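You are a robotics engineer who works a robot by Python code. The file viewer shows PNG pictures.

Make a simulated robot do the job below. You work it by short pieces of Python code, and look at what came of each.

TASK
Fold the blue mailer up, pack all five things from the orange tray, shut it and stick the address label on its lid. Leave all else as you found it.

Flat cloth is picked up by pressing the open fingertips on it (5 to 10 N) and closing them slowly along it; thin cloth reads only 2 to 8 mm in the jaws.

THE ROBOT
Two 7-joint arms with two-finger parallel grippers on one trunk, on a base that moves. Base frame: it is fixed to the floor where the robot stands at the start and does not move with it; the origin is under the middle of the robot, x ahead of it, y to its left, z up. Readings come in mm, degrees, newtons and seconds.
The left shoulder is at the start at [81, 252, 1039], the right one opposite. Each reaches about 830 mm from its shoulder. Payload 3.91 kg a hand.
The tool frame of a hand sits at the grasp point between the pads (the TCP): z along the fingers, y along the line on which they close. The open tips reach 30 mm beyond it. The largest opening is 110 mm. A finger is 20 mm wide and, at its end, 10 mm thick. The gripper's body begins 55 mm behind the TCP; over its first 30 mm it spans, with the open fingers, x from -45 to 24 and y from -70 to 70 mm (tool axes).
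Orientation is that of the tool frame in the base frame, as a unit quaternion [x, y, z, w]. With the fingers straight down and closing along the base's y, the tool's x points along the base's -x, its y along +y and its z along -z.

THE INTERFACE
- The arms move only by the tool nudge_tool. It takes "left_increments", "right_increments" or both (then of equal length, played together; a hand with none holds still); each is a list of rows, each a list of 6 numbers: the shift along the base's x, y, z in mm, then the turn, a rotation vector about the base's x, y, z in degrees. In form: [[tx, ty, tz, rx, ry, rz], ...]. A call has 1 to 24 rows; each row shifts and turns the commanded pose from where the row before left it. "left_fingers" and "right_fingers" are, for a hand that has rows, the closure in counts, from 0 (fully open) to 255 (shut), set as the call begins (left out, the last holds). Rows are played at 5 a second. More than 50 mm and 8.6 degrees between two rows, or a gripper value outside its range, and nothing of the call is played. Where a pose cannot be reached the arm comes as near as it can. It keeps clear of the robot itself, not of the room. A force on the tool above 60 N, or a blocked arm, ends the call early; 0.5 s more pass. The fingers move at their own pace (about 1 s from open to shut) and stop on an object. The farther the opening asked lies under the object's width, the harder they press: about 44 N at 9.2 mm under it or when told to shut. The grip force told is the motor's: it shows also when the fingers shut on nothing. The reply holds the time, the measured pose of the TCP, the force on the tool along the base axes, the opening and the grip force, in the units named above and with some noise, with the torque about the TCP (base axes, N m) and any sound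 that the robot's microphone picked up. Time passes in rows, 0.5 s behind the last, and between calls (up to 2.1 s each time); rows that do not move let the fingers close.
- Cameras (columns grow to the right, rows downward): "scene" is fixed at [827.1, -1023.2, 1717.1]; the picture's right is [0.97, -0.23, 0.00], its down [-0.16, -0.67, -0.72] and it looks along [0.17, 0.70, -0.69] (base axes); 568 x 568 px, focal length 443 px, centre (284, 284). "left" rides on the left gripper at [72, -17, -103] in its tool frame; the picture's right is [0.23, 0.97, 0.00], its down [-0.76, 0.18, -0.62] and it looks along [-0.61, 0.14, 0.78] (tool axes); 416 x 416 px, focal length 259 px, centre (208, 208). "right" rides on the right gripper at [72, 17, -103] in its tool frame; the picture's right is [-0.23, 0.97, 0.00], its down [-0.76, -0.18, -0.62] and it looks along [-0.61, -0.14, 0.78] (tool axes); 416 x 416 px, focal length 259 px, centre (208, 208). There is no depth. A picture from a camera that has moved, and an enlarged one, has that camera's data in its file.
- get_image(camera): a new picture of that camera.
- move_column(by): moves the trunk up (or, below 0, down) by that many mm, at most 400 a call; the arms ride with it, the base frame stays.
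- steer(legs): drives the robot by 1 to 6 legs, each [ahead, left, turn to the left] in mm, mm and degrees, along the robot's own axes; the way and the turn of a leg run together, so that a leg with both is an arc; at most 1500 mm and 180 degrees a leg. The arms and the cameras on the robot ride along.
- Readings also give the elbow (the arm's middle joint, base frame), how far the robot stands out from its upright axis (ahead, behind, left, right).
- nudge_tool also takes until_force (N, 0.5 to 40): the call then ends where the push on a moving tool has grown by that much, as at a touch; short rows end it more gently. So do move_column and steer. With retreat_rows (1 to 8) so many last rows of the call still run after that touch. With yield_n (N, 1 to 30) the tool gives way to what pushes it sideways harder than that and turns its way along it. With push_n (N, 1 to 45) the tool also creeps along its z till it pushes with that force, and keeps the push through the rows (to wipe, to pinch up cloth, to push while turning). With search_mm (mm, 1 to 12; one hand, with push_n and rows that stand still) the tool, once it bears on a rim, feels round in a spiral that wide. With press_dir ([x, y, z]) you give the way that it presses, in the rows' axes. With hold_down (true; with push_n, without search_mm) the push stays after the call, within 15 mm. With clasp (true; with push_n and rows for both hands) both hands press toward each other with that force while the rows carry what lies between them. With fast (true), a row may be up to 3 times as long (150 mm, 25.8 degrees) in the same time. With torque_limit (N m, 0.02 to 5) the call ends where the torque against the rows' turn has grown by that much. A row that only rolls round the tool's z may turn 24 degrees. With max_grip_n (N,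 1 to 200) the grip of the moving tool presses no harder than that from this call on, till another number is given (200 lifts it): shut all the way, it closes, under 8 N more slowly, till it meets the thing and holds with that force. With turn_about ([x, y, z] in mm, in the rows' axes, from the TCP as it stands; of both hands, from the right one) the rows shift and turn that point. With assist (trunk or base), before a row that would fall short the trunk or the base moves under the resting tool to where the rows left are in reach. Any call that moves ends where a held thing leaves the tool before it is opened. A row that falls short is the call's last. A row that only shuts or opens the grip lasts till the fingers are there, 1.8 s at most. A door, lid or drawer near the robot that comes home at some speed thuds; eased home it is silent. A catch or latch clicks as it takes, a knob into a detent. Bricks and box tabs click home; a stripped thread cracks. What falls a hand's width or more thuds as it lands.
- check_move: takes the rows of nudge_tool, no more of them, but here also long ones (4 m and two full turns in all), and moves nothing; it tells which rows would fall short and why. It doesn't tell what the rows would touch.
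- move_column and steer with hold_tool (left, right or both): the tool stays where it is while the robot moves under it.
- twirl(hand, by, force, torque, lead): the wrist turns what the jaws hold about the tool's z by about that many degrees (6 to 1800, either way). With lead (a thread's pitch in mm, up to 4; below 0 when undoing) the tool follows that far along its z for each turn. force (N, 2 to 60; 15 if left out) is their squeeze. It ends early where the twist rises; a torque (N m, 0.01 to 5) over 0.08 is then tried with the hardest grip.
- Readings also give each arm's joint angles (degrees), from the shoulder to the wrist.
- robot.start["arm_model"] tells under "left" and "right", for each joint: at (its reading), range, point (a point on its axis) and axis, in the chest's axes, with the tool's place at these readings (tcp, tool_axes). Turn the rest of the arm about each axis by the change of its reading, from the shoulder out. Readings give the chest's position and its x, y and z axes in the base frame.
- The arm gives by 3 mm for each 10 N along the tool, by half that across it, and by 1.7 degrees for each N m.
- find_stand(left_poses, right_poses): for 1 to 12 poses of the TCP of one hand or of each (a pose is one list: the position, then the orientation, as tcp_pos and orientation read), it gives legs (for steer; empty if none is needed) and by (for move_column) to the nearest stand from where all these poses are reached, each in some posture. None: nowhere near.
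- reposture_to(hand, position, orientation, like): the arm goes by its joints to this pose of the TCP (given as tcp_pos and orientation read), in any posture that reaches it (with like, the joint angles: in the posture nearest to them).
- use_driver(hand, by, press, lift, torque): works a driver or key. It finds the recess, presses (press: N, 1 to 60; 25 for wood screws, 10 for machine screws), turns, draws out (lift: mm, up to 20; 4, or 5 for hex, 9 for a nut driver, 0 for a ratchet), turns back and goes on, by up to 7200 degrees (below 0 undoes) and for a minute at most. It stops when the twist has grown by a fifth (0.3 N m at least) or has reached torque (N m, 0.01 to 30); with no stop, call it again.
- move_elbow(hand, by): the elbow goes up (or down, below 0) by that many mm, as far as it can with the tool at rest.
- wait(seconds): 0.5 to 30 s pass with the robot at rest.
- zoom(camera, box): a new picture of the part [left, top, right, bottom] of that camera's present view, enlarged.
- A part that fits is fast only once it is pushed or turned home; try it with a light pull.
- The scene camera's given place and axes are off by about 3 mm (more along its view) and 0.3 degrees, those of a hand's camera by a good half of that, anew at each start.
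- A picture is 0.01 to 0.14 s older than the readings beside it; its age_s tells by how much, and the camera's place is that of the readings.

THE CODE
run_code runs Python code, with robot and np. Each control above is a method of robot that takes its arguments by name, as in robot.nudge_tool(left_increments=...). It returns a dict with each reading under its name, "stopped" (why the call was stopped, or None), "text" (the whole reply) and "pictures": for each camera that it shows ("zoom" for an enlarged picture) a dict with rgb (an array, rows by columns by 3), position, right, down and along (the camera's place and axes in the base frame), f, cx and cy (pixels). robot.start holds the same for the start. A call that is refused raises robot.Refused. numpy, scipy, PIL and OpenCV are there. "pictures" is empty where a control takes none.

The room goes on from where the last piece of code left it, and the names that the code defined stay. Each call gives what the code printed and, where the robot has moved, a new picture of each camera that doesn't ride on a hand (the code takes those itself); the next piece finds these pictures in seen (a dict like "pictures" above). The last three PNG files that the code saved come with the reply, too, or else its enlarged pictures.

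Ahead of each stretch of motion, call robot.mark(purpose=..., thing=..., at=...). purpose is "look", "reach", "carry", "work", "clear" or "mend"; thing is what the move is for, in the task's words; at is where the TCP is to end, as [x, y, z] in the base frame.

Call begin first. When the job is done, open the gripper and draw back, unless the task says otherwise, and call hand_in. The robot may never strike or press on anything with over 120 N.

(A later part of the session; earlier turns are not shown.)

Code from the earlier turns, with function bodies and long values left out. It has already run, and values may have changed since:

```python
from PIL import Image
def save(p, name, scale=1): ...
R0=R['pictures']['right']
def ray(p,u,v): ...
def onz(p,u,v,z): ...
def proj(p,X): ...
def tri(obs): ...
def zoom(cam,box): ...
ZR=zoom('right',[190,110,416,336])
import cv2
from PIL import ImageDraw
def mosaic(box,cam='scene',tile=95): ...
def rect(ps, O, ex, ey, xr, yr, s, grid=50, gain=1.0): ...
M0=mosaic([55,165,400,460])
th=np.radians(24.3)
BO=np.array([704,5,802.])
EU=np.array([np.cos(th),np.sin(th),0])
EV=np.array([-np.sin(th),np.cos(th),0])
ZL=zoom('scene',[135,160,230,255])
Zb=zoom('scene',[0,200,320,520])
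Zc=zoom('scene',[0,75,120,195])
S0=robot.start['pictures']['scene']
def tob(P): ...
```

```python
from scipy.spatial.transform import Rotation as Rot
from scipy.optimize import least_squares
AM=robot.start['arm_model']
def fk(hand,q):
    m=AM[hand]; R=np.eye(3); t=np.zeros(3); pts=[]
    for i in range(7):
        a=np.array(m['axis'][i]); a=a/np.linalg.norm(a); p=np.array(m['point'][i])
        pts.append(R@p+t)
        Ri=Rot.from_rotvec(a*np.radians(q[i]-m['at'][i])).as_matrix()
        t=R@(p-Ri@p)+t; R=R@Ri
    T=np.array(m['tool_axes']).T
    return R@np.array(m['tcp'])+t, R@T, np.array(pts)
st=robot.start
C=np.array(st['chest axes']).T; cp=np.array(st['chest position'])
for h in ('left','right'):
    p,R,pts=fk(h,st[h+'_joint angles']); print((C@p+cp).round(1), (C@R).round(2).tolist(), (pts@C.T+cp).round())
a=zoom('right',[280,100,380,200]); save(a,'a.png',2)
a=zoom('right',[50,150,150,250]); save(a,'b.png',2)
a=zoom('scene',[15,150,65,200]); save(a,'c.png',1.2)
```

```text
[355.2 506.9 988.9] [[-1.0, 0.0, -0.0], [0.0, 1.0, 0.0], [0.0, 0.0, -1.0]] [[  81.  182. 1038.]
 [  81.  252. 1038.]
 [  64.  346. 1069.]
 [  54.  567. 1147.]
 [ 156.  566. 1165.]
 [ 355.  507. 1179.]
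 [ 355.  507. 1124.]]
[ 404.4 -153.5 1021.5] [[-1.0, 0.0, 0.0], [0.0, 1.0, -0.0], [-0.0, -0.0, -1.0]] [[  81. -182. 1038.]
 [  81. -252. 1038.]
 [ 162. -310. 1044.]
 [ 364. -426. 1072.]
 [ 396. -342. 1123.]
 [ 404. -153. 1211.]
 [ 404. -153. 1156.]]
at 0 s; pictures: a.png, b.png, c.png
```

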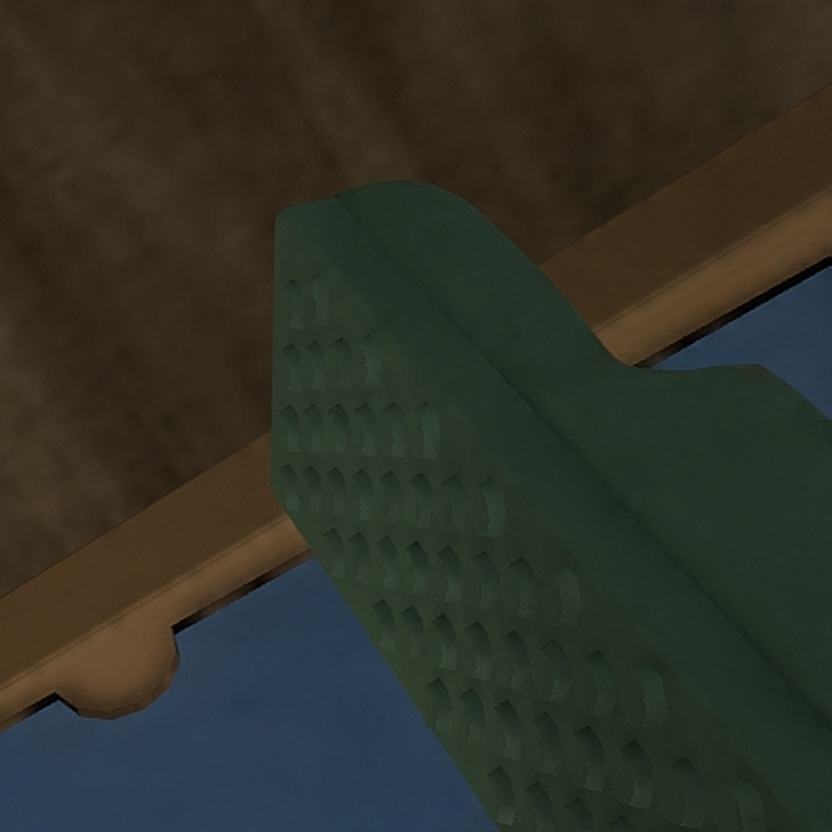

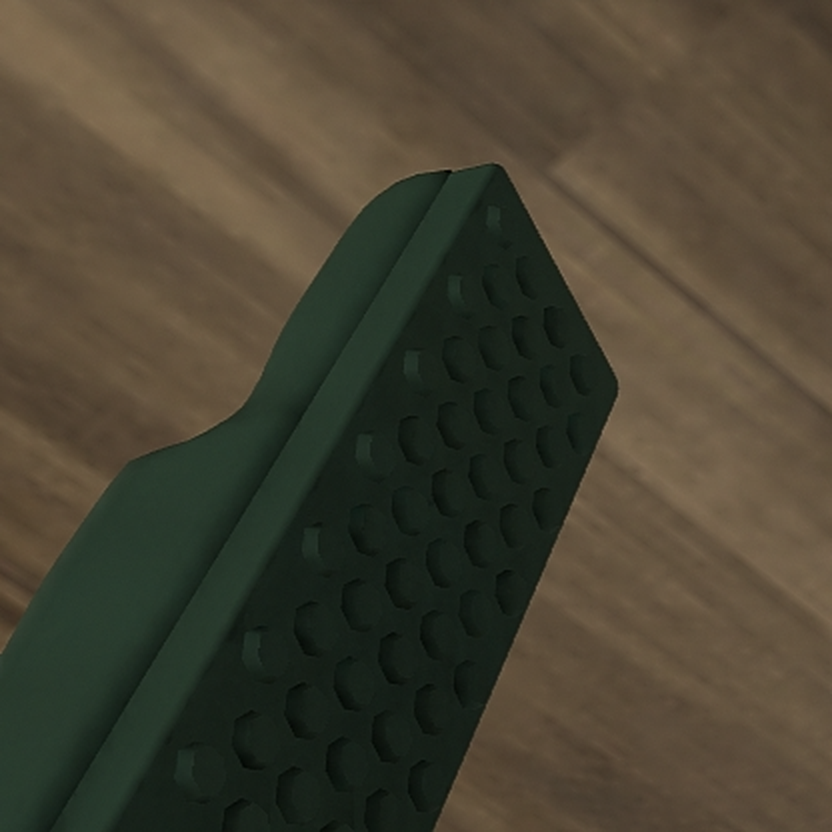

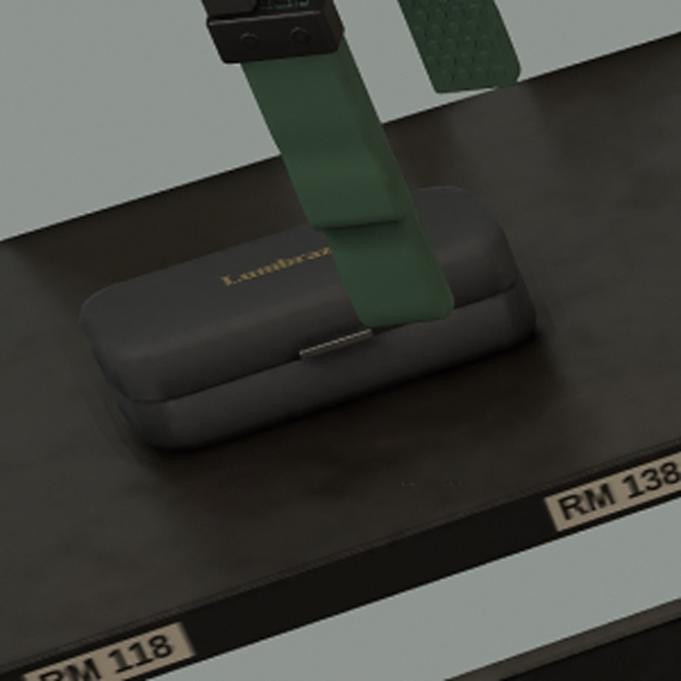

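```python
Rt=Rot.from_quat(st['right_orientation']).as_matrix(); Pt=np.array(st['right_tcp_pos'])
ps=[R0,zoom('right',[0,130,170,300]),zoom('right',[246,90,416,260])]
rect(ps,Pt+Rt[:,0]*10,Rt[:,1],Rt[:,2],[-85,85],[-50,40],6,grid=10,gain=2).save('a.png')
def ik(hand,p,R,q0=None,n=12,seed=0):
    rg=np.array(AM[hand]['range']); rs=np.random.RandomState(seed); out=[]
    def f(q):
        pp,RR,_=fk(hand,q); return np.r_[pp-p, 200*Rot.from_matrix(RR@R.T).as_rotvec()]
    for k in range(n):
        q=np.clip(np.array(q0)+ (rs.randn(7)*30 if k else 0),rg[:,0]+1,rg[:,1]-1)
        r=least_squares(f,q,bounds=(rg[:,0],rg[:,1]),max_nfev=60)
        if np.linalg.norm(r.fun)<1: out.append(r.x)
    return out
q=Rot.from_matrix(np.c_[-EU,EV,[0,0,-1]]).as_quat()
print(robot.find_stand(right_poses=[list(BO+EU*100+EV*-400+[0,0,40])+list(q), list(BO+EU*-100+EV*-70+[0,0,40])+list(q)], left_poses=[list(BO+EU*20+EV*70+[0,0,40])+list(q)]))
```

```text
{'stopped': None, 'text': 'legs: [[375.0, -75.0, 0.0]]\nby: 0.0', 'legs': [[375.0, -75.0, 0.0]], 'by': 0.0, 'pictures': {}}
at 0 s; pictures: scene, a.png
```

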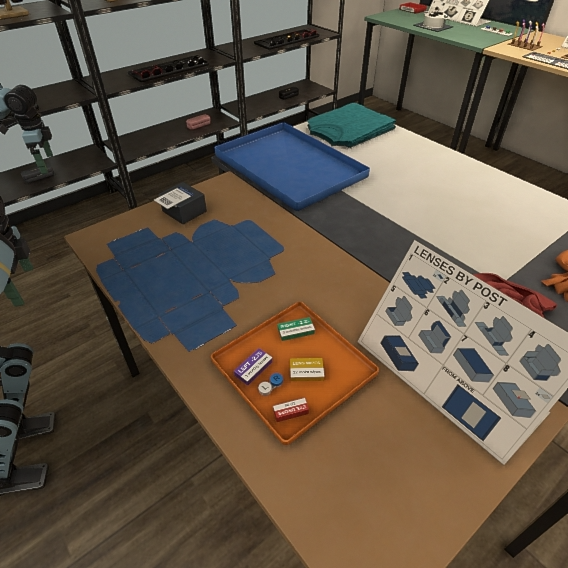

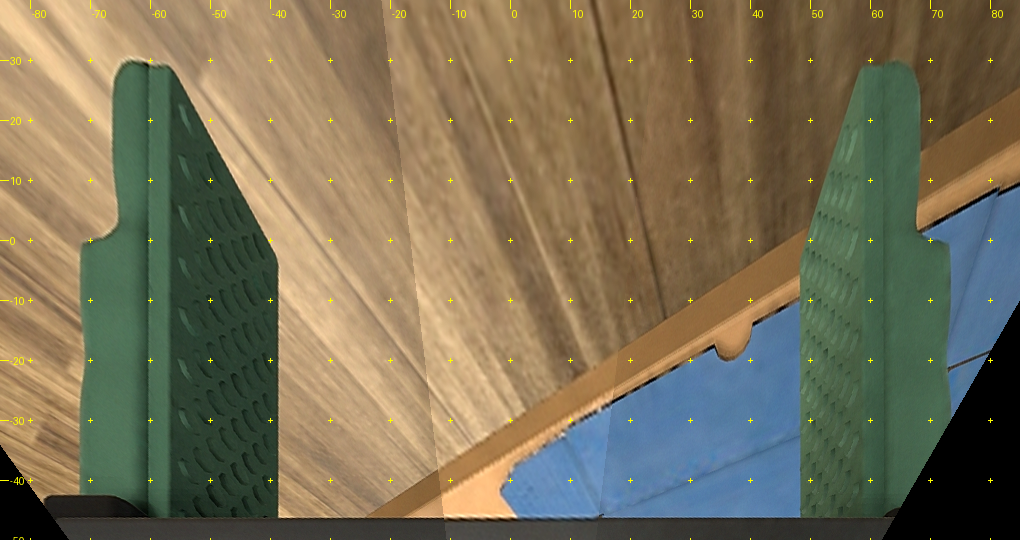

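```python
def show(r,hands=('left','right')):
    s='t=%.1f stopped=%s'%(r['clock'],r['stopped'])
    print(s)
    for l in r['text'].split('\n'):
        if any(k in l.lower() for k in ('sound','click','short','heard','thud','mean','felt','note')): print('  >',l)
robot.mark(purpose='reach',thing='blue mailer',at=[float(x) for x in (BO+EU*20+EV*80+[0,0,150]).round()])
r=robot.move_column(by=140)
print(r['text'])
t=np.radians(24.5); V=np.array([[np.sin(t)/t,-(1-np.cos(t))/t],[(1-np.cos(t))/t,np.sin(t)/t]])
tgt=(BO-450*EU)[:2]-np.array([-1.1,-2.7]); al=np.linalg.solve(V,tgt); print(al)
r=robot.steer(legs=[[float(al[0]),float(al[1]),24.5]])
print(r['text'])
```

```text
clock: 2.3
left_tcp_pos: [355.4, 507.0, 1128.2]
left_orientation: [0.0, 1.0, 0.001, -0.001]
left_contact_force: [-0.5, -0.3, 0.8]
left_moment: [0.0, 0.03, 0.0]
left_width: 109.9
left_grasp_force: 0.1
left_joint angles: [37.6, 103.4, -1.8, 109.3, 107.1, -98.8, 18.6]
left_elbow: [59.8, 576.3, 1264.0]
right_tcp_pos: [404.0, -154.3, 1159.9]
right_orientation: [-0.001, 1.0, -0.001, -0.001]
right_contact_force: [-1.0, 1.0, 0.2]
right_moment: [-0.01, 0.0, 0.05]
right_width: 110.1
right_grasp_force: 0.1
right_joint angles: [115.5, 35.2, -63.1, 113.1, -74.9, 115.1, -98.0]
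right_elbow: [338.3, -421.8, 1215.7]
trunk travel left (down, up): [-440.0, 74.0]
robot x, y, heading: [-1.1, -2.7, -0.2]
stands out: [452.0, 280.0, 646.0, 496.0]
chest position: [31.9, -0.4, 1189.1]
chest axes: [[0.9272, 0.0, -0.3745], [0.0, 1.0, -0.0001], [0.3745, 0.0, 0.9272]]
[ 252.51423008 -237.83396699]
clock: 5.1
left_tcp_pos: [410.4, 425.8, 1130.0]
left_orientation: [-0.209, 0.978, 0.0, 0.001]
left_contact_force: [1.1, -0.3, 1.0]
left_moment: [0.03, -0.02, 0.05]
left_width: 109.9
left_grasp_force: 0.0
left_joint angles: [37.8, 103.5, -1.8, 109.3, 107.1, -98.9, 18.6]
left_elbow: [111.9, 369.3, 1264.9]
right_tcp_pos: [725.1, -155.0, 1162.3]
right_orientation: [-0.21, 0.978, 0.0, 0.001]
right_contact_force: [-0.6, 0.2, 0.3]
right_moment: [-0.02, -0.01, 0.0]
right_width: 110.1
right_grasp_force: 0.1
right_joint angles: [115.7, 35.2, -63.1, 113.1, -74.8, 115.2, -98.0]
right_elbow: [777.3, -431.2, 1214.9]
trunk travel left (down, up): [-441.0, 73.0]
robot x, y, heading: [292.4, -181.8, 24.2]
stands out: [451.0, 280.0, 646.0, 495.0]
chest position: [323.4, -167.6, 1189.0]
chest axes: [[0.8463, 0.3798, -0.3735], [-0.4096, 0.9123, -0.0006], [0.3405, 0.1535, 0.9276]]
at 5 s; pictures: scene
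```

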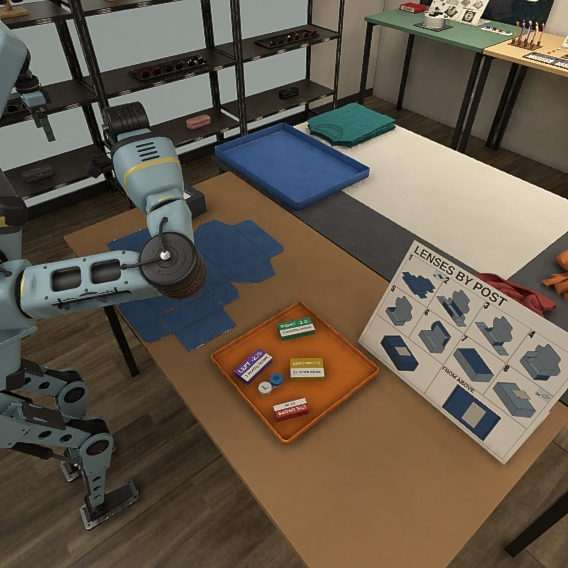

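```python
last=r
RB=np.c_[EU,EV,[0,0,1]]   # box -> base
def b2w(p): return BO*[1,1,0]+RB@np.asarray(p,float)+[0,0,800]   # box frame z=0 is nominal table top 800
def w2b(p): return (np.asarray(p,float)-BO*[1,1,0]-[0,0,800])@RB
def pose(h,r=None):
    r=r or last
    return w2b(r[h+'_tcp_pos']), RB.T@Rot.from_quat(r[h+'_orientation']).as_matrix()
def force(h,r=None):
    r=r or last
    return RB.T@np.array(r[h+'_contact_force'])
def pic(cam): return robot.get_image(camera=cam)['pictures'][cam]
def rectb(ps,z,ur,vr,s,grid=20,gain=1.5): return rect(ps,b2w([0,0,z]),EU,EV,ur,vr,s,grid,gain)
R1=pic('right'); L1=pic('left')
save(R1,'r.png',2); save(L1,'l.png',2)
for h in ('left','right'): print(pose(h)[0].round(1), pose(h)[1].round(3))
RM1=[R1]+[zoom('right',[u,v,u+140,v+140]) for u in (0,138,276) for v in (0,138)]
rectb(RM1,2,[-220,100],[-320,220],2).save('a.png')
```

```text
[-94.4 504.3 330. ] [[-1.     0.003  0.002]
 [ 0.003  1.    -0.   ]
 [-0.002 -0.    -1.   ]]
[ -46.6 -154.5  362.3] [[-1.     0.001  0.002]
 [ 0.001  1.    -0.   ]
 [-0.002 -0.    -1.   ]]
at 5 s; pictures: r.png, l.png, a.png
```

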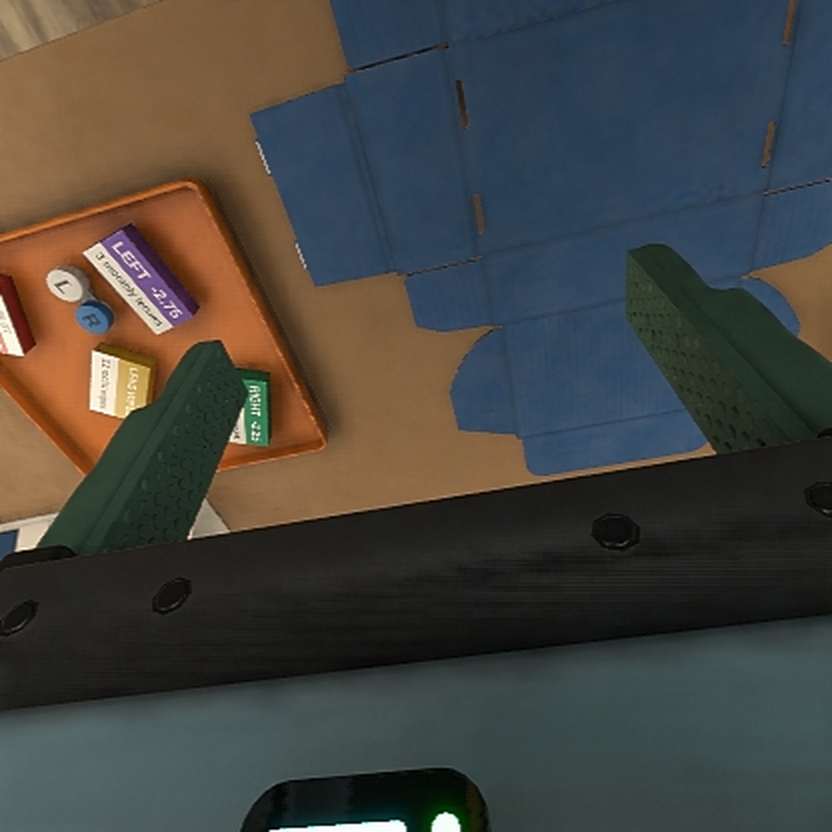

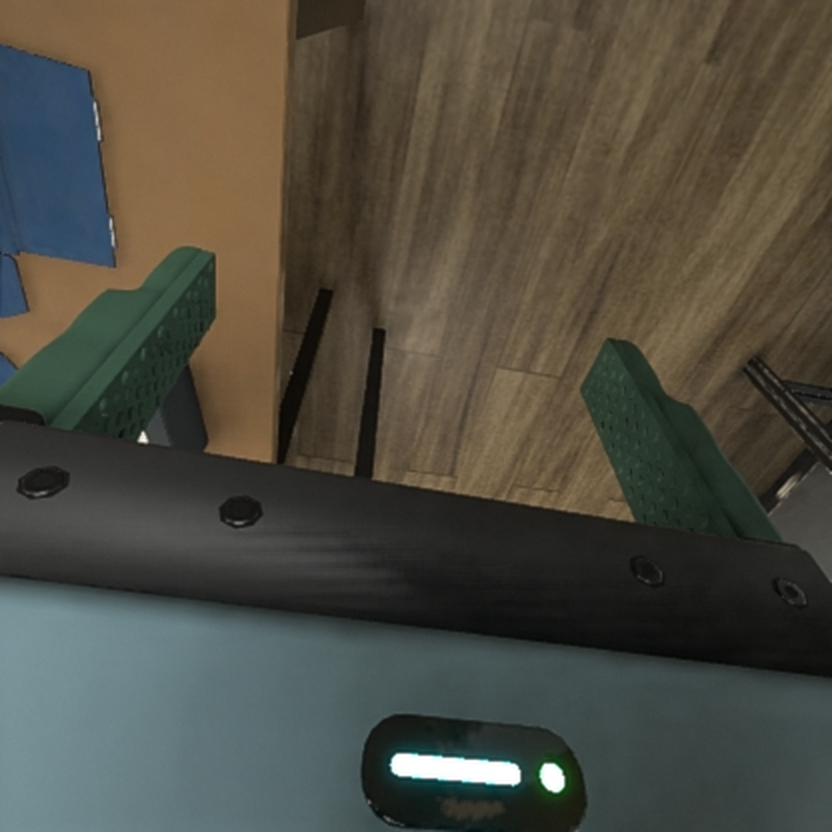

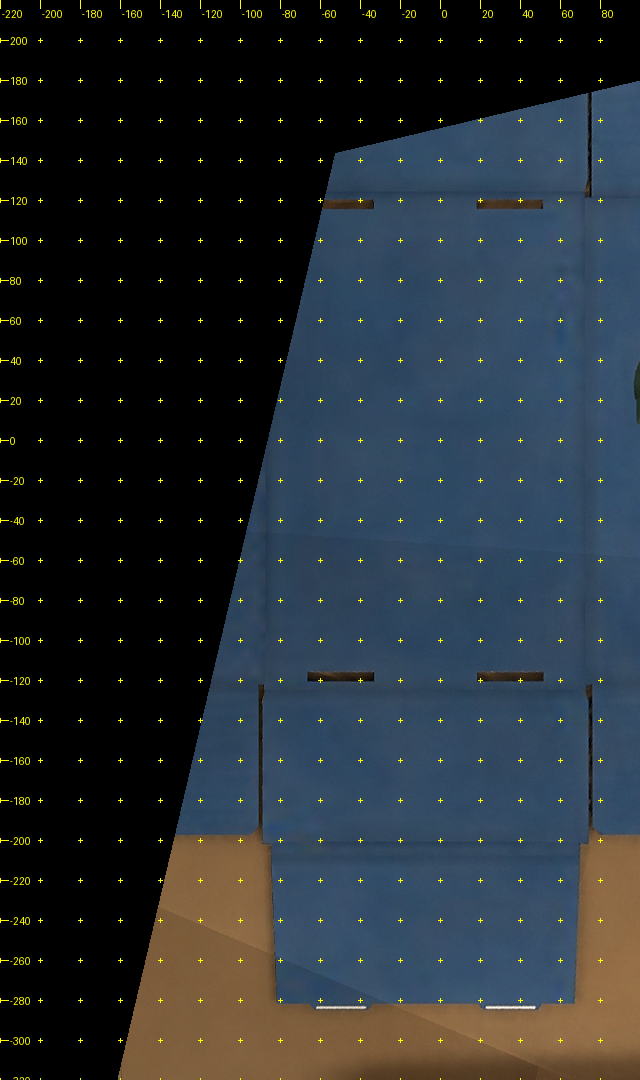

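```python
LM1=[L1,zoom('left',[0,10,140,150])]
rectb(LM1,2,[-120,140],[180,320],4).save('a.png')
rectb([ZR],2,[-200,-60],[-220,200],2.5).save('b.png')
rectb(RM1,2,[-120,400],[-300,140],2).save('c.png')
```

```text
at 5 s; pictures: a.png, b.png, c.png
```

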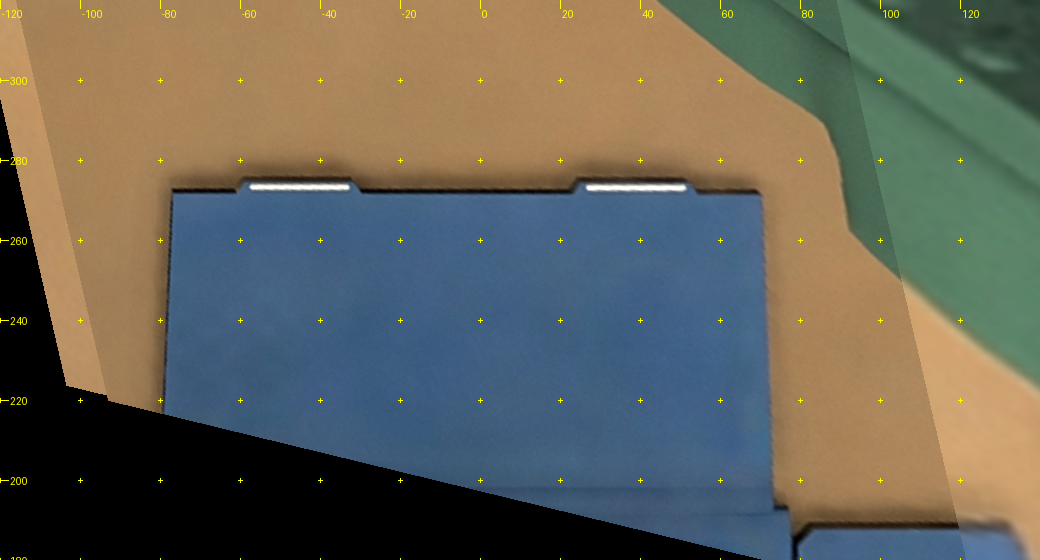

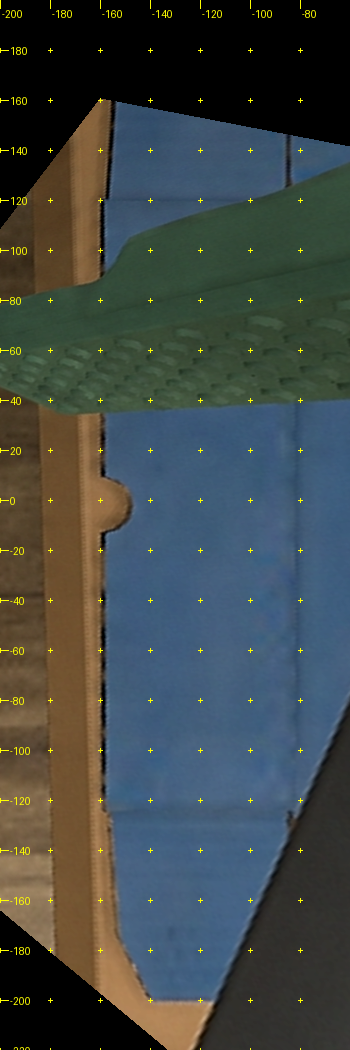

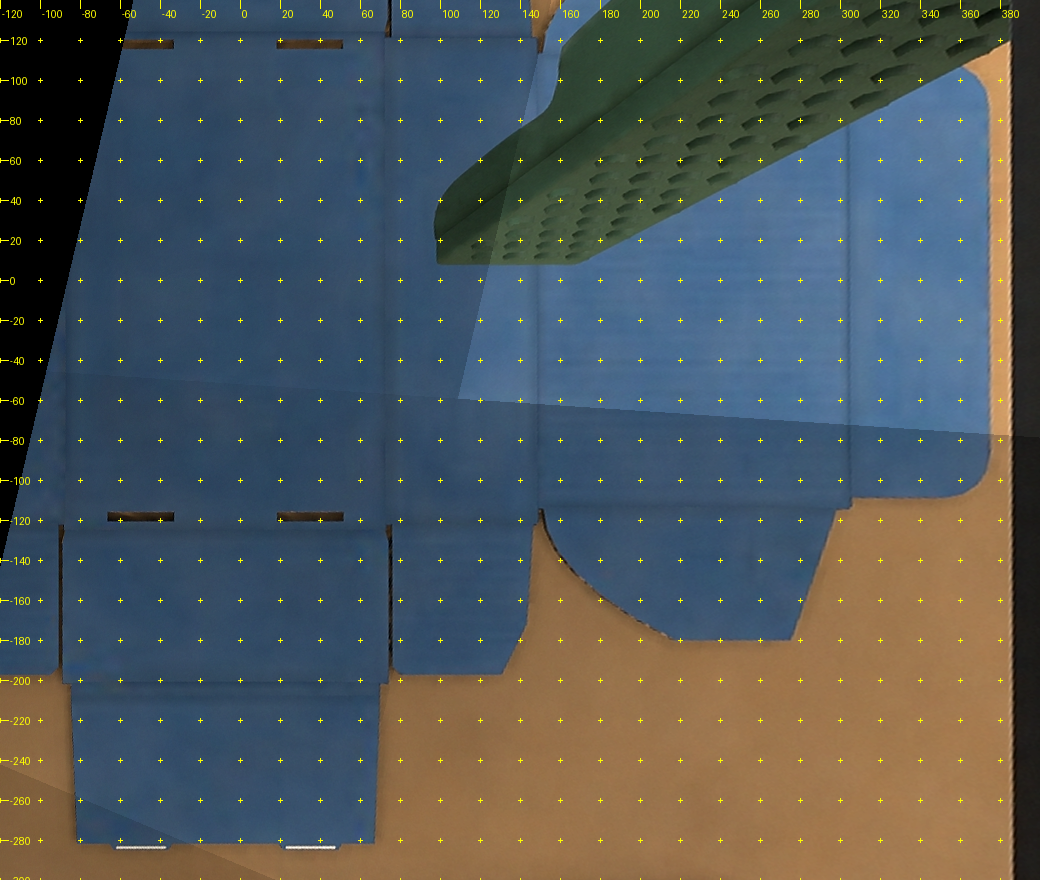

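```python
BO=BO-6.5*EU-1.5*EV      # refined centre of the floor panel
def Rx(a): return Rot.from_euler('x',a,degrees=True).as_matrix()
def Ry(a): return Rot.from_euler('y',a,degrees=True).as_matrix()
def Rz(a): return Rot.from_euler('z',a,degrees=True).as_matrix()
DOWN=np.diag([-1.,1,-1])
def ori(yaw=0,lu=0,lv=0):
    # yaw about vertical; then wrist leans toward +u by lu, toward +v by lv (degrees)
    return Rx(-lv)@Ry(lu)@Rz(yaw)@DOWN
def at(pt,R,tool=(0,0,30)): return (np.asarray(pt,float)-R@np.asarray(tool,float),R)
def interp(A,B,s):
    rv=Rot.from_matrix(B[1]@A[1].T).as_rotvec()
    return (A[0]+(B[0]-A[0])*s, Rot.from_rotvec(rv*s).as_matrix()@A[1])
def dist(A,B): return np.linalg.norm(B[0]-A[0]), np.degrees(Rot.from_matrix(B[1]@A[1].T).magnitude())
def seg(A,B,step=35,rot=7,n=None):
    d,a=dist(A,B); n=n or max(1,int(np.ceil(max(d/step,a/rot)-1e-9)))
    return [interp(A,B,(i+1)/n) for i in range(n)]
def path(A,vias,step=35,rot=7,n=None,smooth=True):
    # polyline through vias, corners rounded, resampled evenly
    P=[A]+list(vias); fine=[A]
    for a,b in zip(P[:-1],P[1:]): fine+=seg(a,b,step/8,rot/8)
    if smooth and len(vias)>1:
        pos=np.array([f[0] for f in fine]); k=4
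        for i in range(1,len(fine)-1):
            w=min(k,i,len(fine)-1-i); fine[i]=(pos[i-w:i+w+1].mean(0),fine[i][1])
    c=[0]
    for a,b in zip(fine[:-1],fine[1:]):
        d,an=dist(a,b); c.append(c[-1]+max(d/step,an/rot,1e-9))
    c=np.array(c); n=n or max(1,int(np.ceil(c[-1]-1e-6))); out=[]
    for s in np.linspace(0,c[-1],n+1)[1:]:
        i=min(np.searchsorted(c,s,'right')-1,len(fine)-2); out.append(interp(fine[i],fine[i+1],(s-c[i])/(c[i+1]-c[i])))
    return out
def rows(A,ps):
    out=[]
    for B in ps:
        out.append([float(x) for x in np.r_[RB@(B[0]-A[0]), RB@np.degrees(Rot.from_matrix(B[1]@A[1].T).as_rotvec())].round(3)]); A=B
    return out
CMD={h:pose(h) for h in ('left','right')}
def cnt(w): return int(np.clip(round(255*(1-w/110.)),0,255))
def rep(r,hands=('left','right')):
    print('t=%.1f stopped=%s'%(r['clock'],r['stopped']))
    for h in hands:
        p,R=pose(h,r); tip=p+30*R[:,2]
        print(' ',h,'tip',tip.round(1),'err',(p-CMD[h][0]).round(1),'%.1f'%dist((p,R),CMD[h])[1],'F',force(h,r).round(1),'M',(RB.T@np.array(r[h+'_moment'])).round(2),'w',r[h+'_width'],'g',r[h+'_grasp_force'],'q',np.round(r[h+'_joint angles']).astype(int).tolist())
    known=('clock','left_','right_','trunk travel','robot x','stands out','chest ')
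    for l in r['text'].split('\n'):
        if not l.startswith(known) or 'mean' in l: print('  >',l)
def run(left=None,right=None,lw=None,rw=None,quiet=False,**kw):
    global last
    P={h:list(p) for h,p in (('left',left),('right',right)) if p is not None}
    n=max(len(p) for p in P.values())
    for h in P: P[h]+= [P[h][-1]]*(n-len(P[h]))
    nc=int(np.ceil(n/24)); edges=np.linspace(0,n,nc+1).round().astype(int)
    for i0,i1 in zip(edges[:-1],edges[1:]):
        a=dict(kw)
        for h in P: a[h+'_increments']=rows(CMD[h],P[h][i0:i1])
        if i0==0:
            if lw is not None: a['left_fingers']=cnt(lw)
            if rw is not None: a['right_fingers']=cnt(rw)
        r=robot.nudge_tool(**a); last=r
        for h in P: CMD[h]=P[h][i1-1]
        if r['stopped']: break
    if not quiet or r['stopped']: rep(r,tuple(P))
    if r['stopped'] or 'push_n' in kw or 'yield_n' in kw:
        for h in P: CMD[h]=pose(h)
    return r
def chk(left=None,right=None):
    a={}
    P={h:list(p) for h,p in (('left',left),('right',right)) if p is not None}
    n=max(len(p) for p in P.values())
    for h in P:
        P[h]+= [P[h][-1]]*(n-len(P[h])); a[h+'_increments']=rows(CMD[h],P[h])
    print(robot.check_move(**a)['text'])
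def mark(purpose,thing,P): robot.mark(purpose=purpose,thing=thing,at=[float(x) for x in b2w(P[0]).round()])
HL=at([25,65,30],ori(0))
for yaw in (90,-90,0):
    print('yaw',yaw)
    R_=ori(yaw,-3.5); 
    chk(left=[at([25,65,130],ori(0)),HL,HL,HL,HL],right=[at([-105,-85,120],R_),at([-105,-85,5],R_),at([-90,-85,50],ori(yaw,-15)),at([-30,-85,60],ori(yaw,-5)),at([0,-85,55],ori(yaw,10))])
```

```text
yaw 90
left hand would fall short: row 1, 2, 3, 4, 5 (row 1: joint 1, 2 at its end (1 is at the shoulder); short by 61.0 mm and 0.0 degrees; another posture of the arm reaches the last pose; with assist the robot looks for a place from which the rows are in reach)
right hand would fall short: row 4, 5 (row 4: joint 7 at its end (1 is at the shoulder); short by 7.0 mm and 1.0 degrees; another posture of the arm reaches the last pose; with assist the robot looks for a place from which the rows are in reach)
yaw -90
left hand would fall short: row 1, 2, 3, 4, 5 (row 1: joint 1, 2 at its end (1 is at the shoulder); short by 61.0 mm and 0.0 degrees; another posture of the arm reaches the last pose; with assist the robot looks for a place from which the rows are in reach)
yaw 0
left hand would fall short: row 1, 2, 3, 4, 5 (row 1: joint 1, 2 at its end (1 is at the shoulder); short by 62.0 mm and 0.0 degrees; another posture of the arm reaches the last pose; with assist the robot looks for a place from which the rows are in reach)
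at 5 s; pictures: scene
```

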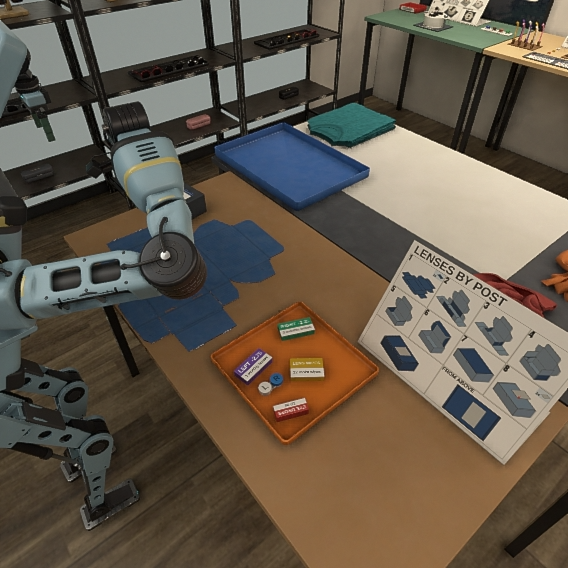

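```python
def chest(r=None):
    r=r or last
    return np.array(r['chest position']), np.array(r['chest axes']).T
def ikb(h,P,q0,n=1,w=None,seed=0):
    cp,C=chest(); p=C.T@(b2w(P[0])-cp); R=C.T@RB@P[1]
    rg=np.array(AM[h]['range']); mid=rg.mean(1); half=(rg[:,1]-rg[:,0])/2
    rs=np.random.RandomState(seed); out=[]
    def f(q):
        pp,RR,_=fk(h,q); return np.r_[pp-p, 200*Rot.from_matrix(RR@R.T).as_rotvec(), 1.0*((q-mid)/half)**3]
    for k in range(n):
        q=np.clip(np.array(q0,float)+(rs.randn(7)*50 if k else 0),rg[:,0]+1,rg[:,1]-1)
        r=least_squares(f,q,bounds=(rg[:,0],rg[:,1]),max_nfev=100)
        e=np.linalg.norm(r.fun[:6])
        pts=w2b(fk(h,r.x)[2]@C.T+cp)
        if e<1.5 or n==1:
            if not any(np.abs(r.x-o[0]).max()<5 for o in out): out.append((r.x,e,pts[3],pts[5]))
    return out
for P in (at([25,65,110],ori(0)),HL):
    for o in ikb('left',P,last['left_joint angles'],n=25): print(o[0].round(),round(o[1],1),o[2].round())
    print()
for yaw in (-90,0,90):
    for o in ikb('right',at([-105,-85,5],ori(yaw,-3.5)),last['right_joint angles'],n=12): print(yaw,o[0].round(),round(o[1],1),o[2].round())
print(w2b(last['chest position']))
```

```text
[111.  23. -98.  99.  88. -82.  77.] 0.0 [-74. 354. 373.]

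[100.  22. -97.  95.  78. -80.  75.] 0.0 [-80. 349. 311.]

-90 [  98.   28. -107.  123. -117.   79.   10.] 0.0 [ -98. -384.  300.]
0 [  99.   28. -107.  123. -117.   78.  -80.] 0.0 [ -97. -383.  302.]
90 [ 111.   23. -120.  123. -112.   66. -164.] 0.0 [ -77. -358.  363.]
90 [  64.   28.  -71.  123. -133.  105.  172.] 0.0 [-179. -381.  161.]
[-411.40746538    0.81415934  389.        ]
at 5 s; pictures: none, as the robot has not moved
```

```python
def quat(R): return [float(x) for x in Rot.from_matrix(RB@R).as_quat()]
Ph=at([28,72,110],ori(0))
mark('reach','blue mailer (hold its floor down)',at([28,72,4],ori(0)))
r=robot.reposture_to(hand='left',position=[float(x) for x in b2w(Ph[0])],orientation=quat(Ph[1]),like=[111,23,-98,99,88,-82,77])
last=r; CMD['left']=Ph; rep(r)
L2=pic('left')
RF=ori(-90,-3.5)
PR=at([-162,-92,40],RF,(0,-57,30))
pr=path(CMD['right'],[PR]); pl=seg(CMD['left'],at([28,72,20],ori(0)),n=len(pr))
chk(left=pl,right=pr); print(len(pr))
save(L2,'l.png',2)
```

```text
t=8.8 stopped=None
  left tip [ 28.8  72.5 109.1] err [ 0.8  0.4 -0.9] 0.2 F [ 0.5 -0.4  0.4] M [0.   0.01 0.01] w 109.9 g 0.2 q [109, 24, -95, 100, 86, -84, 76]
  right tip [ -38.  -156.2  331.7] err [ 2.1 -3.1 -0.6] 0.0 F [0.2 0.6 0.6] M [ 0.   -0.01 -0.01] w 110.1 g 0.0 q [116, 35, -63, 113, -75, 115, -98]
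every row is in reach
13
at 9 s; pictures: scene, l.png
```

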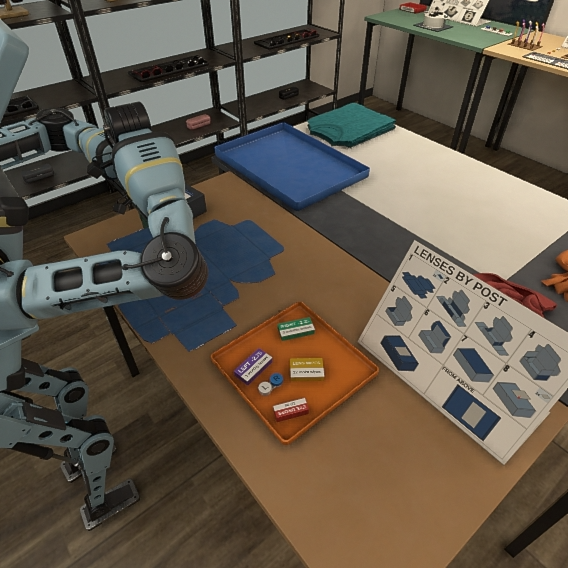

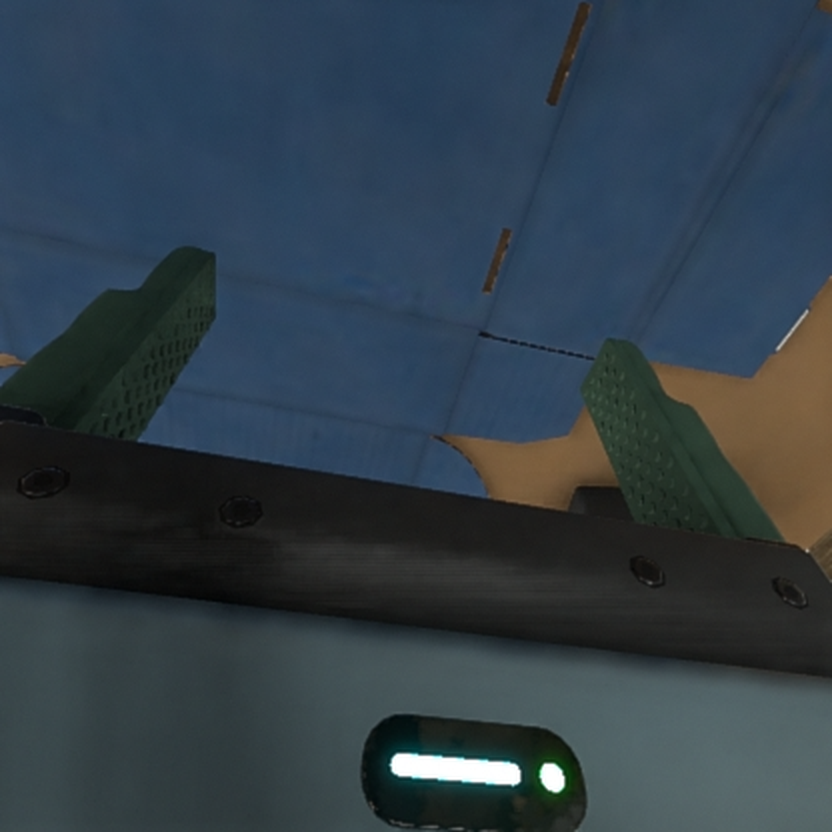

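```python
print(last['robot x, y, heading'], last['chest position'])
r=run(left=pl,right=pr,lw=64)
print(last['robot x, y, heading'], last['chest position'])
R2=pic('right'); save(R2,'r.png',2)
r=run(left=[CMD['left']]*8,push_n=20,hold_down=True)
rep(r)
```

```text
[292.9, -182.0, 24.2] [325.0, -168.9, 1187.9]
t=11.8 stopped=None
  left tip [27.4 71.2 20.8] err [-0.7 -0.8  0.8] 0.2 F [-0.3 -0.3 -0.4] M [-0.01 -0.   -0.03] w 63.7 g 0.0 q [101, 23, -99, 95, 78, -78, 75]
  right tip [-105.3  -93.9   42.8] err [-0.2 -1.9 -0.7] 0.3 F [-0.2 -0.4 -0.5] M [0.01 0.02 0.01] w 110.1 g 0.1 q [95, 31, -97, 127, -114, 87, 8]
  > left joints allow a turn about the tool's z of: [240.0, -100.0]
  > right joints allow a turn about the tool's z of: [180.0, -190.0]
[292.9, -181.9, 24.2] [325.0, -168.9, 1188.2]
t=13.5 stopped=None
  left tip [28.8 72.2  3.4] err [  0.6   0.2 -16.6] 0.3 F [-2.1  4.1 19.3] M [0.01 0.07 0.  ] w 63.5 g 0.1 q [99, 22, -100, 93, 76, -76, 74]
  > left_mean force: [-1.76, 1.27, 10.45]
  > right_mean force: [0.0, 0.03, 0.13]
  > left joints allow a turn about the tool's z of: [240.0, -100.0]
t=13.5 stopped=None
  left tip [28.8 72.2  3.4] err [0. 0. 0.] 0.0 F [-2.1  4.1 19.3] M [0.01 0.07 0.  ] w 63.5 g 0.1 q [99, 22, -100, 93, 76, -76, 74]
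  right tip [-105.   -94.9   42.3] err [ 0.3 -2.9 -1.1] 0.2 F [ 0.1  0.  -1. ] M [0. 0. 0.] w 110.1 g 0.0 q [95, 32, -97, 127, -114, 87, 7]
  > left_mean force: [-1.76, 1.27, 10.45]
  > right_mean force: [0.0, 0.03, 0.13]
  > left joints allow a turn about the tool's z of: [240.0, -100.0]
at 14 s; pictures: scene, r.png
```

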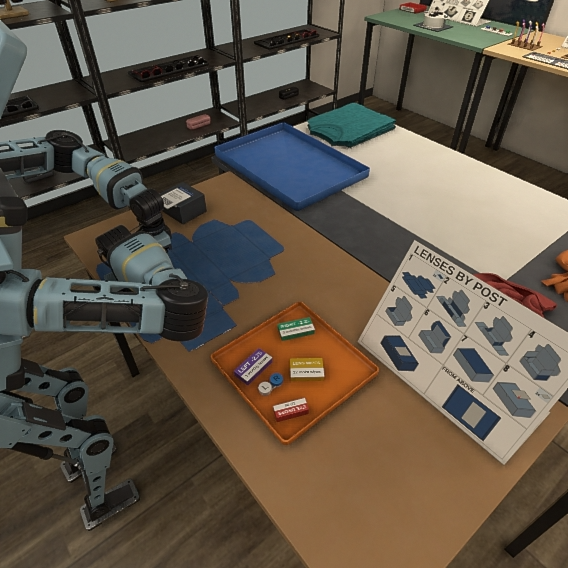

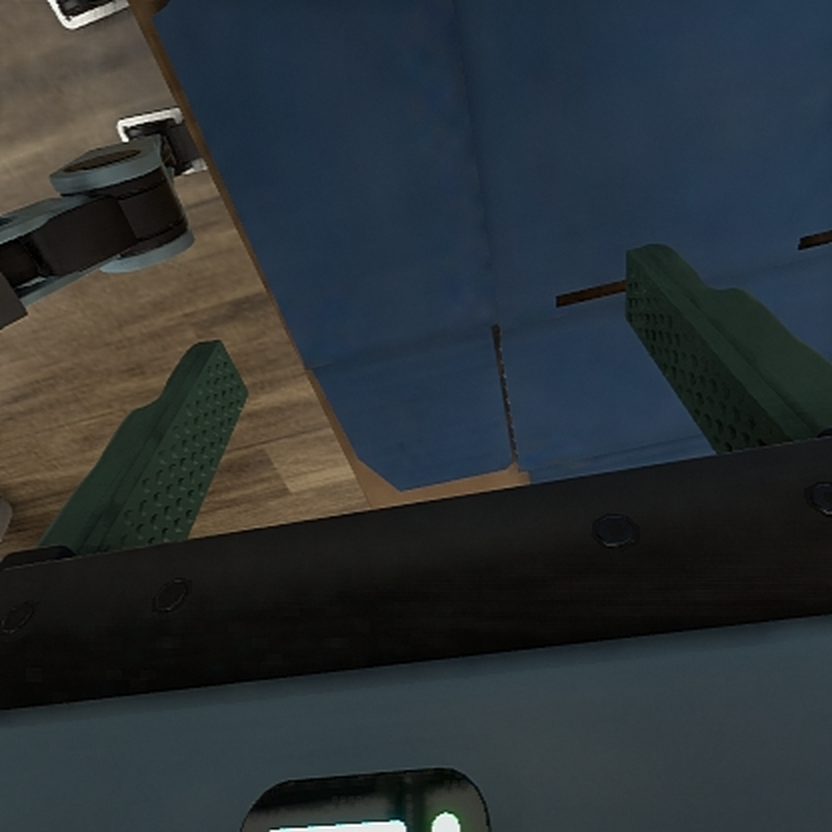

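```python
def hm(cam,boxes=None):
    boxes=boxes or [[u,v,u+140,v+140] for u in (0,138,276) for v in (0,138)]
    return [pic(cam)]+[zoom(cam,b) for b in boxes]
RM2=hm('right')
rectb(RM2,3.5,[-180,40],[-220,10],4.5,grid=10,gain=2).save('a.png')
rectb([L2],3.5,[-80,200],[-20,300],3,grid=20,gain=1.5).save('b.png')
```

```text
at 14 s; pictures: a.png, b.png
```

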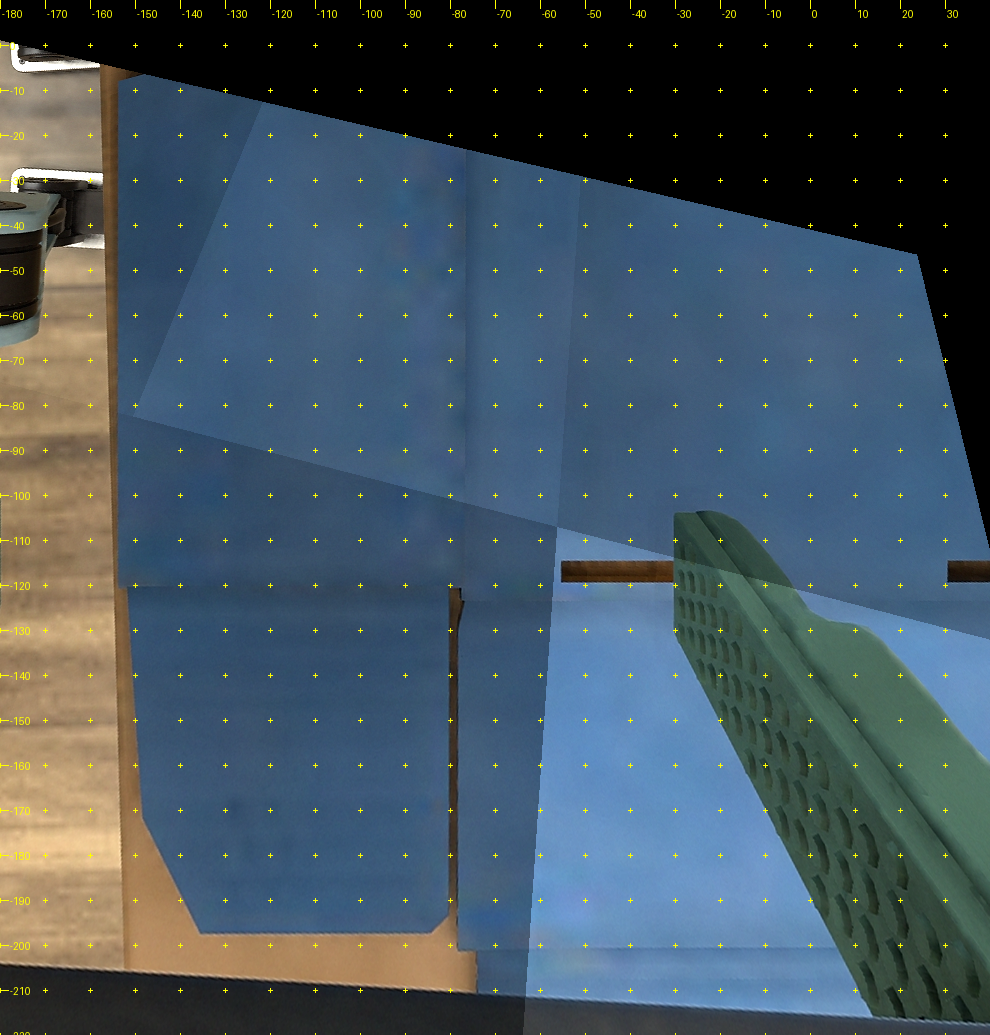

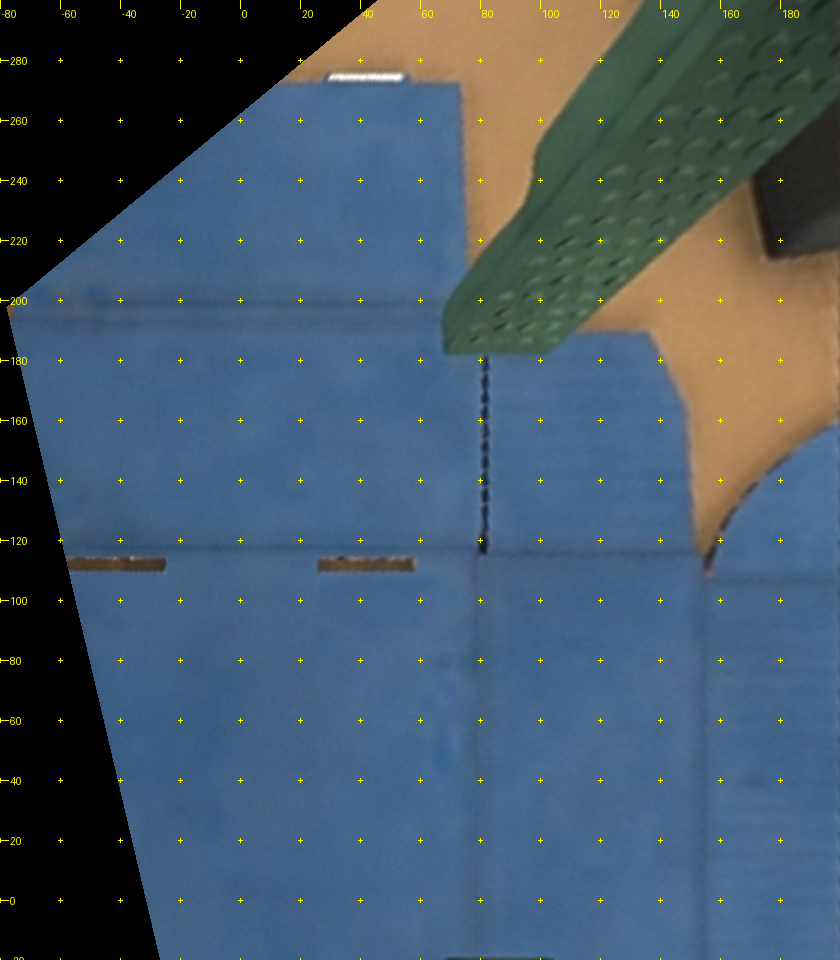

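```python
PAD=(0,-56.8,29.5)
def tp(h,tool,r=None):
    p,R=pose(h,r); return p+R@np.array(tool,float)
def shift(P,d): return (P[0]+np.asarray(d,float),P[1])
CMD['right']=pose('right')
P1=at([-158.5,-93,0.3],RF,PAD)
mark('reach','front wall of the mailer',P1)
r=run(right=seg(CMD['right'],shift(P1,[0,0,6]),n=2)+[P1])
print(tp('right',PAD))
r=run(right=seg(CMD['right'],shift(P1,[8,0,0]),n=14),until_force=3.5)
print(tp('right',PAD))
save(zoom('right',[40,110,220,290]),'r.png',2)
```

```text
t=14.5 stopped=None
  right tip [-100.6  -90.7    2.8] err [ 1.2  2.3 -0.4] 0.2 F [-0.3 -0.3  0.4] M [0.01 0.02 0.05] w 110.1 g 0.0 q [91, 30, -99, 123, -120, 84, 6]
  > right joints allow a turn about the tool's z of: [190.0, -200.0]
[-1.57376812e+02 -9.07250450e+01  7.44050166e-02]
t=16.9 stopped=stopped in row 9 (right hand): the force on the tool changed by as much as was asked; the commanded pose now lies on the row's line, as far along as the tool got
  right tip [-97.7 -91.2   3.3] err [-3.8  1.9  0.1] 0.2 F [-1.5  0.3  1.3] M [ 0.    0.01 -0.07] w 110.1 g 0.0 q [91, 31, -99, 123, -119, 84, 5]
  > right joints allow a turn about the tool's z of: [190.0, -200.0]
  > stopped in row 9 (right hand): the force on the tool changed by as much as was asked; the commanded pose now lies on the row's line, as far along as the tool got
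[-154.40453062  -91.18931399    0.57440502]
at 17 s; pictures: scene, r.png
```

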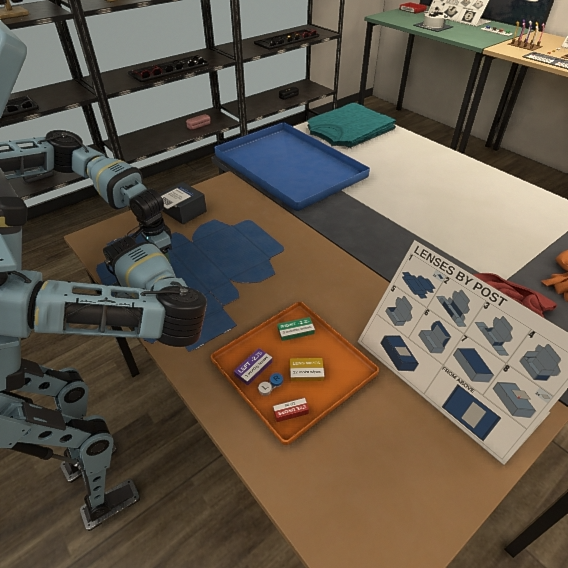

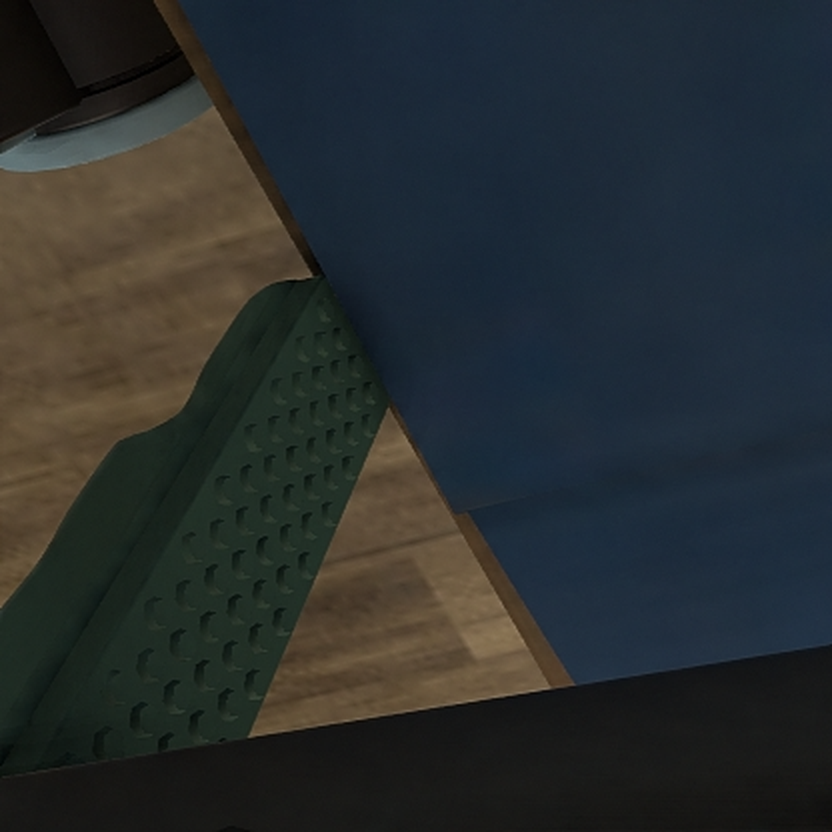

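```python
def wdir(d): return [float(x) for x in RB@(np.array(d,float)/np.linalg.norm(d))]
p0=tp('right',PAD); R0_=CMD['right'][1]
arc=[]
for t_ in [0,0,1,2.5,4.5,7,10,14,18,23,28,34,40,46]:
    a=np.radians(t_)
    arc.append(at(p0+[77*(1-np.cos(a)),0,77*np.sin(a)],Ry(-t_*0.15)@R0_,PAD))
mark('work','front wall of the mailer',arc[-1])
r=run(right=arc,push_n=4,press_dir=wdir([1,0,0]))
print(tp('right',PAD), force('left'))
save(pic('right'),'r.png',2); save(zoom('scene',[80,215,220,355]),'a.png',1.5)
```

```text
t=20.1 stopped=None
  right tip [-61.2 -92.2  67.6] err [13.6 -1.1  2. ] 0.3 F [-0.3 -0.6  0.1] M [ 0.    0.01 -0.03] w 110.1 g 0.0 q [98, 31, -94, 125, -117, 88, 5]
  > right joints allow a turn about the tool's z of: [180.0, -190.0]
[-117.15283285  -92.38814259   57.79422394] [-1.60544615  3.24846774 20.8       ]
at 20 s; pictures: scene, r.png, a.png
```

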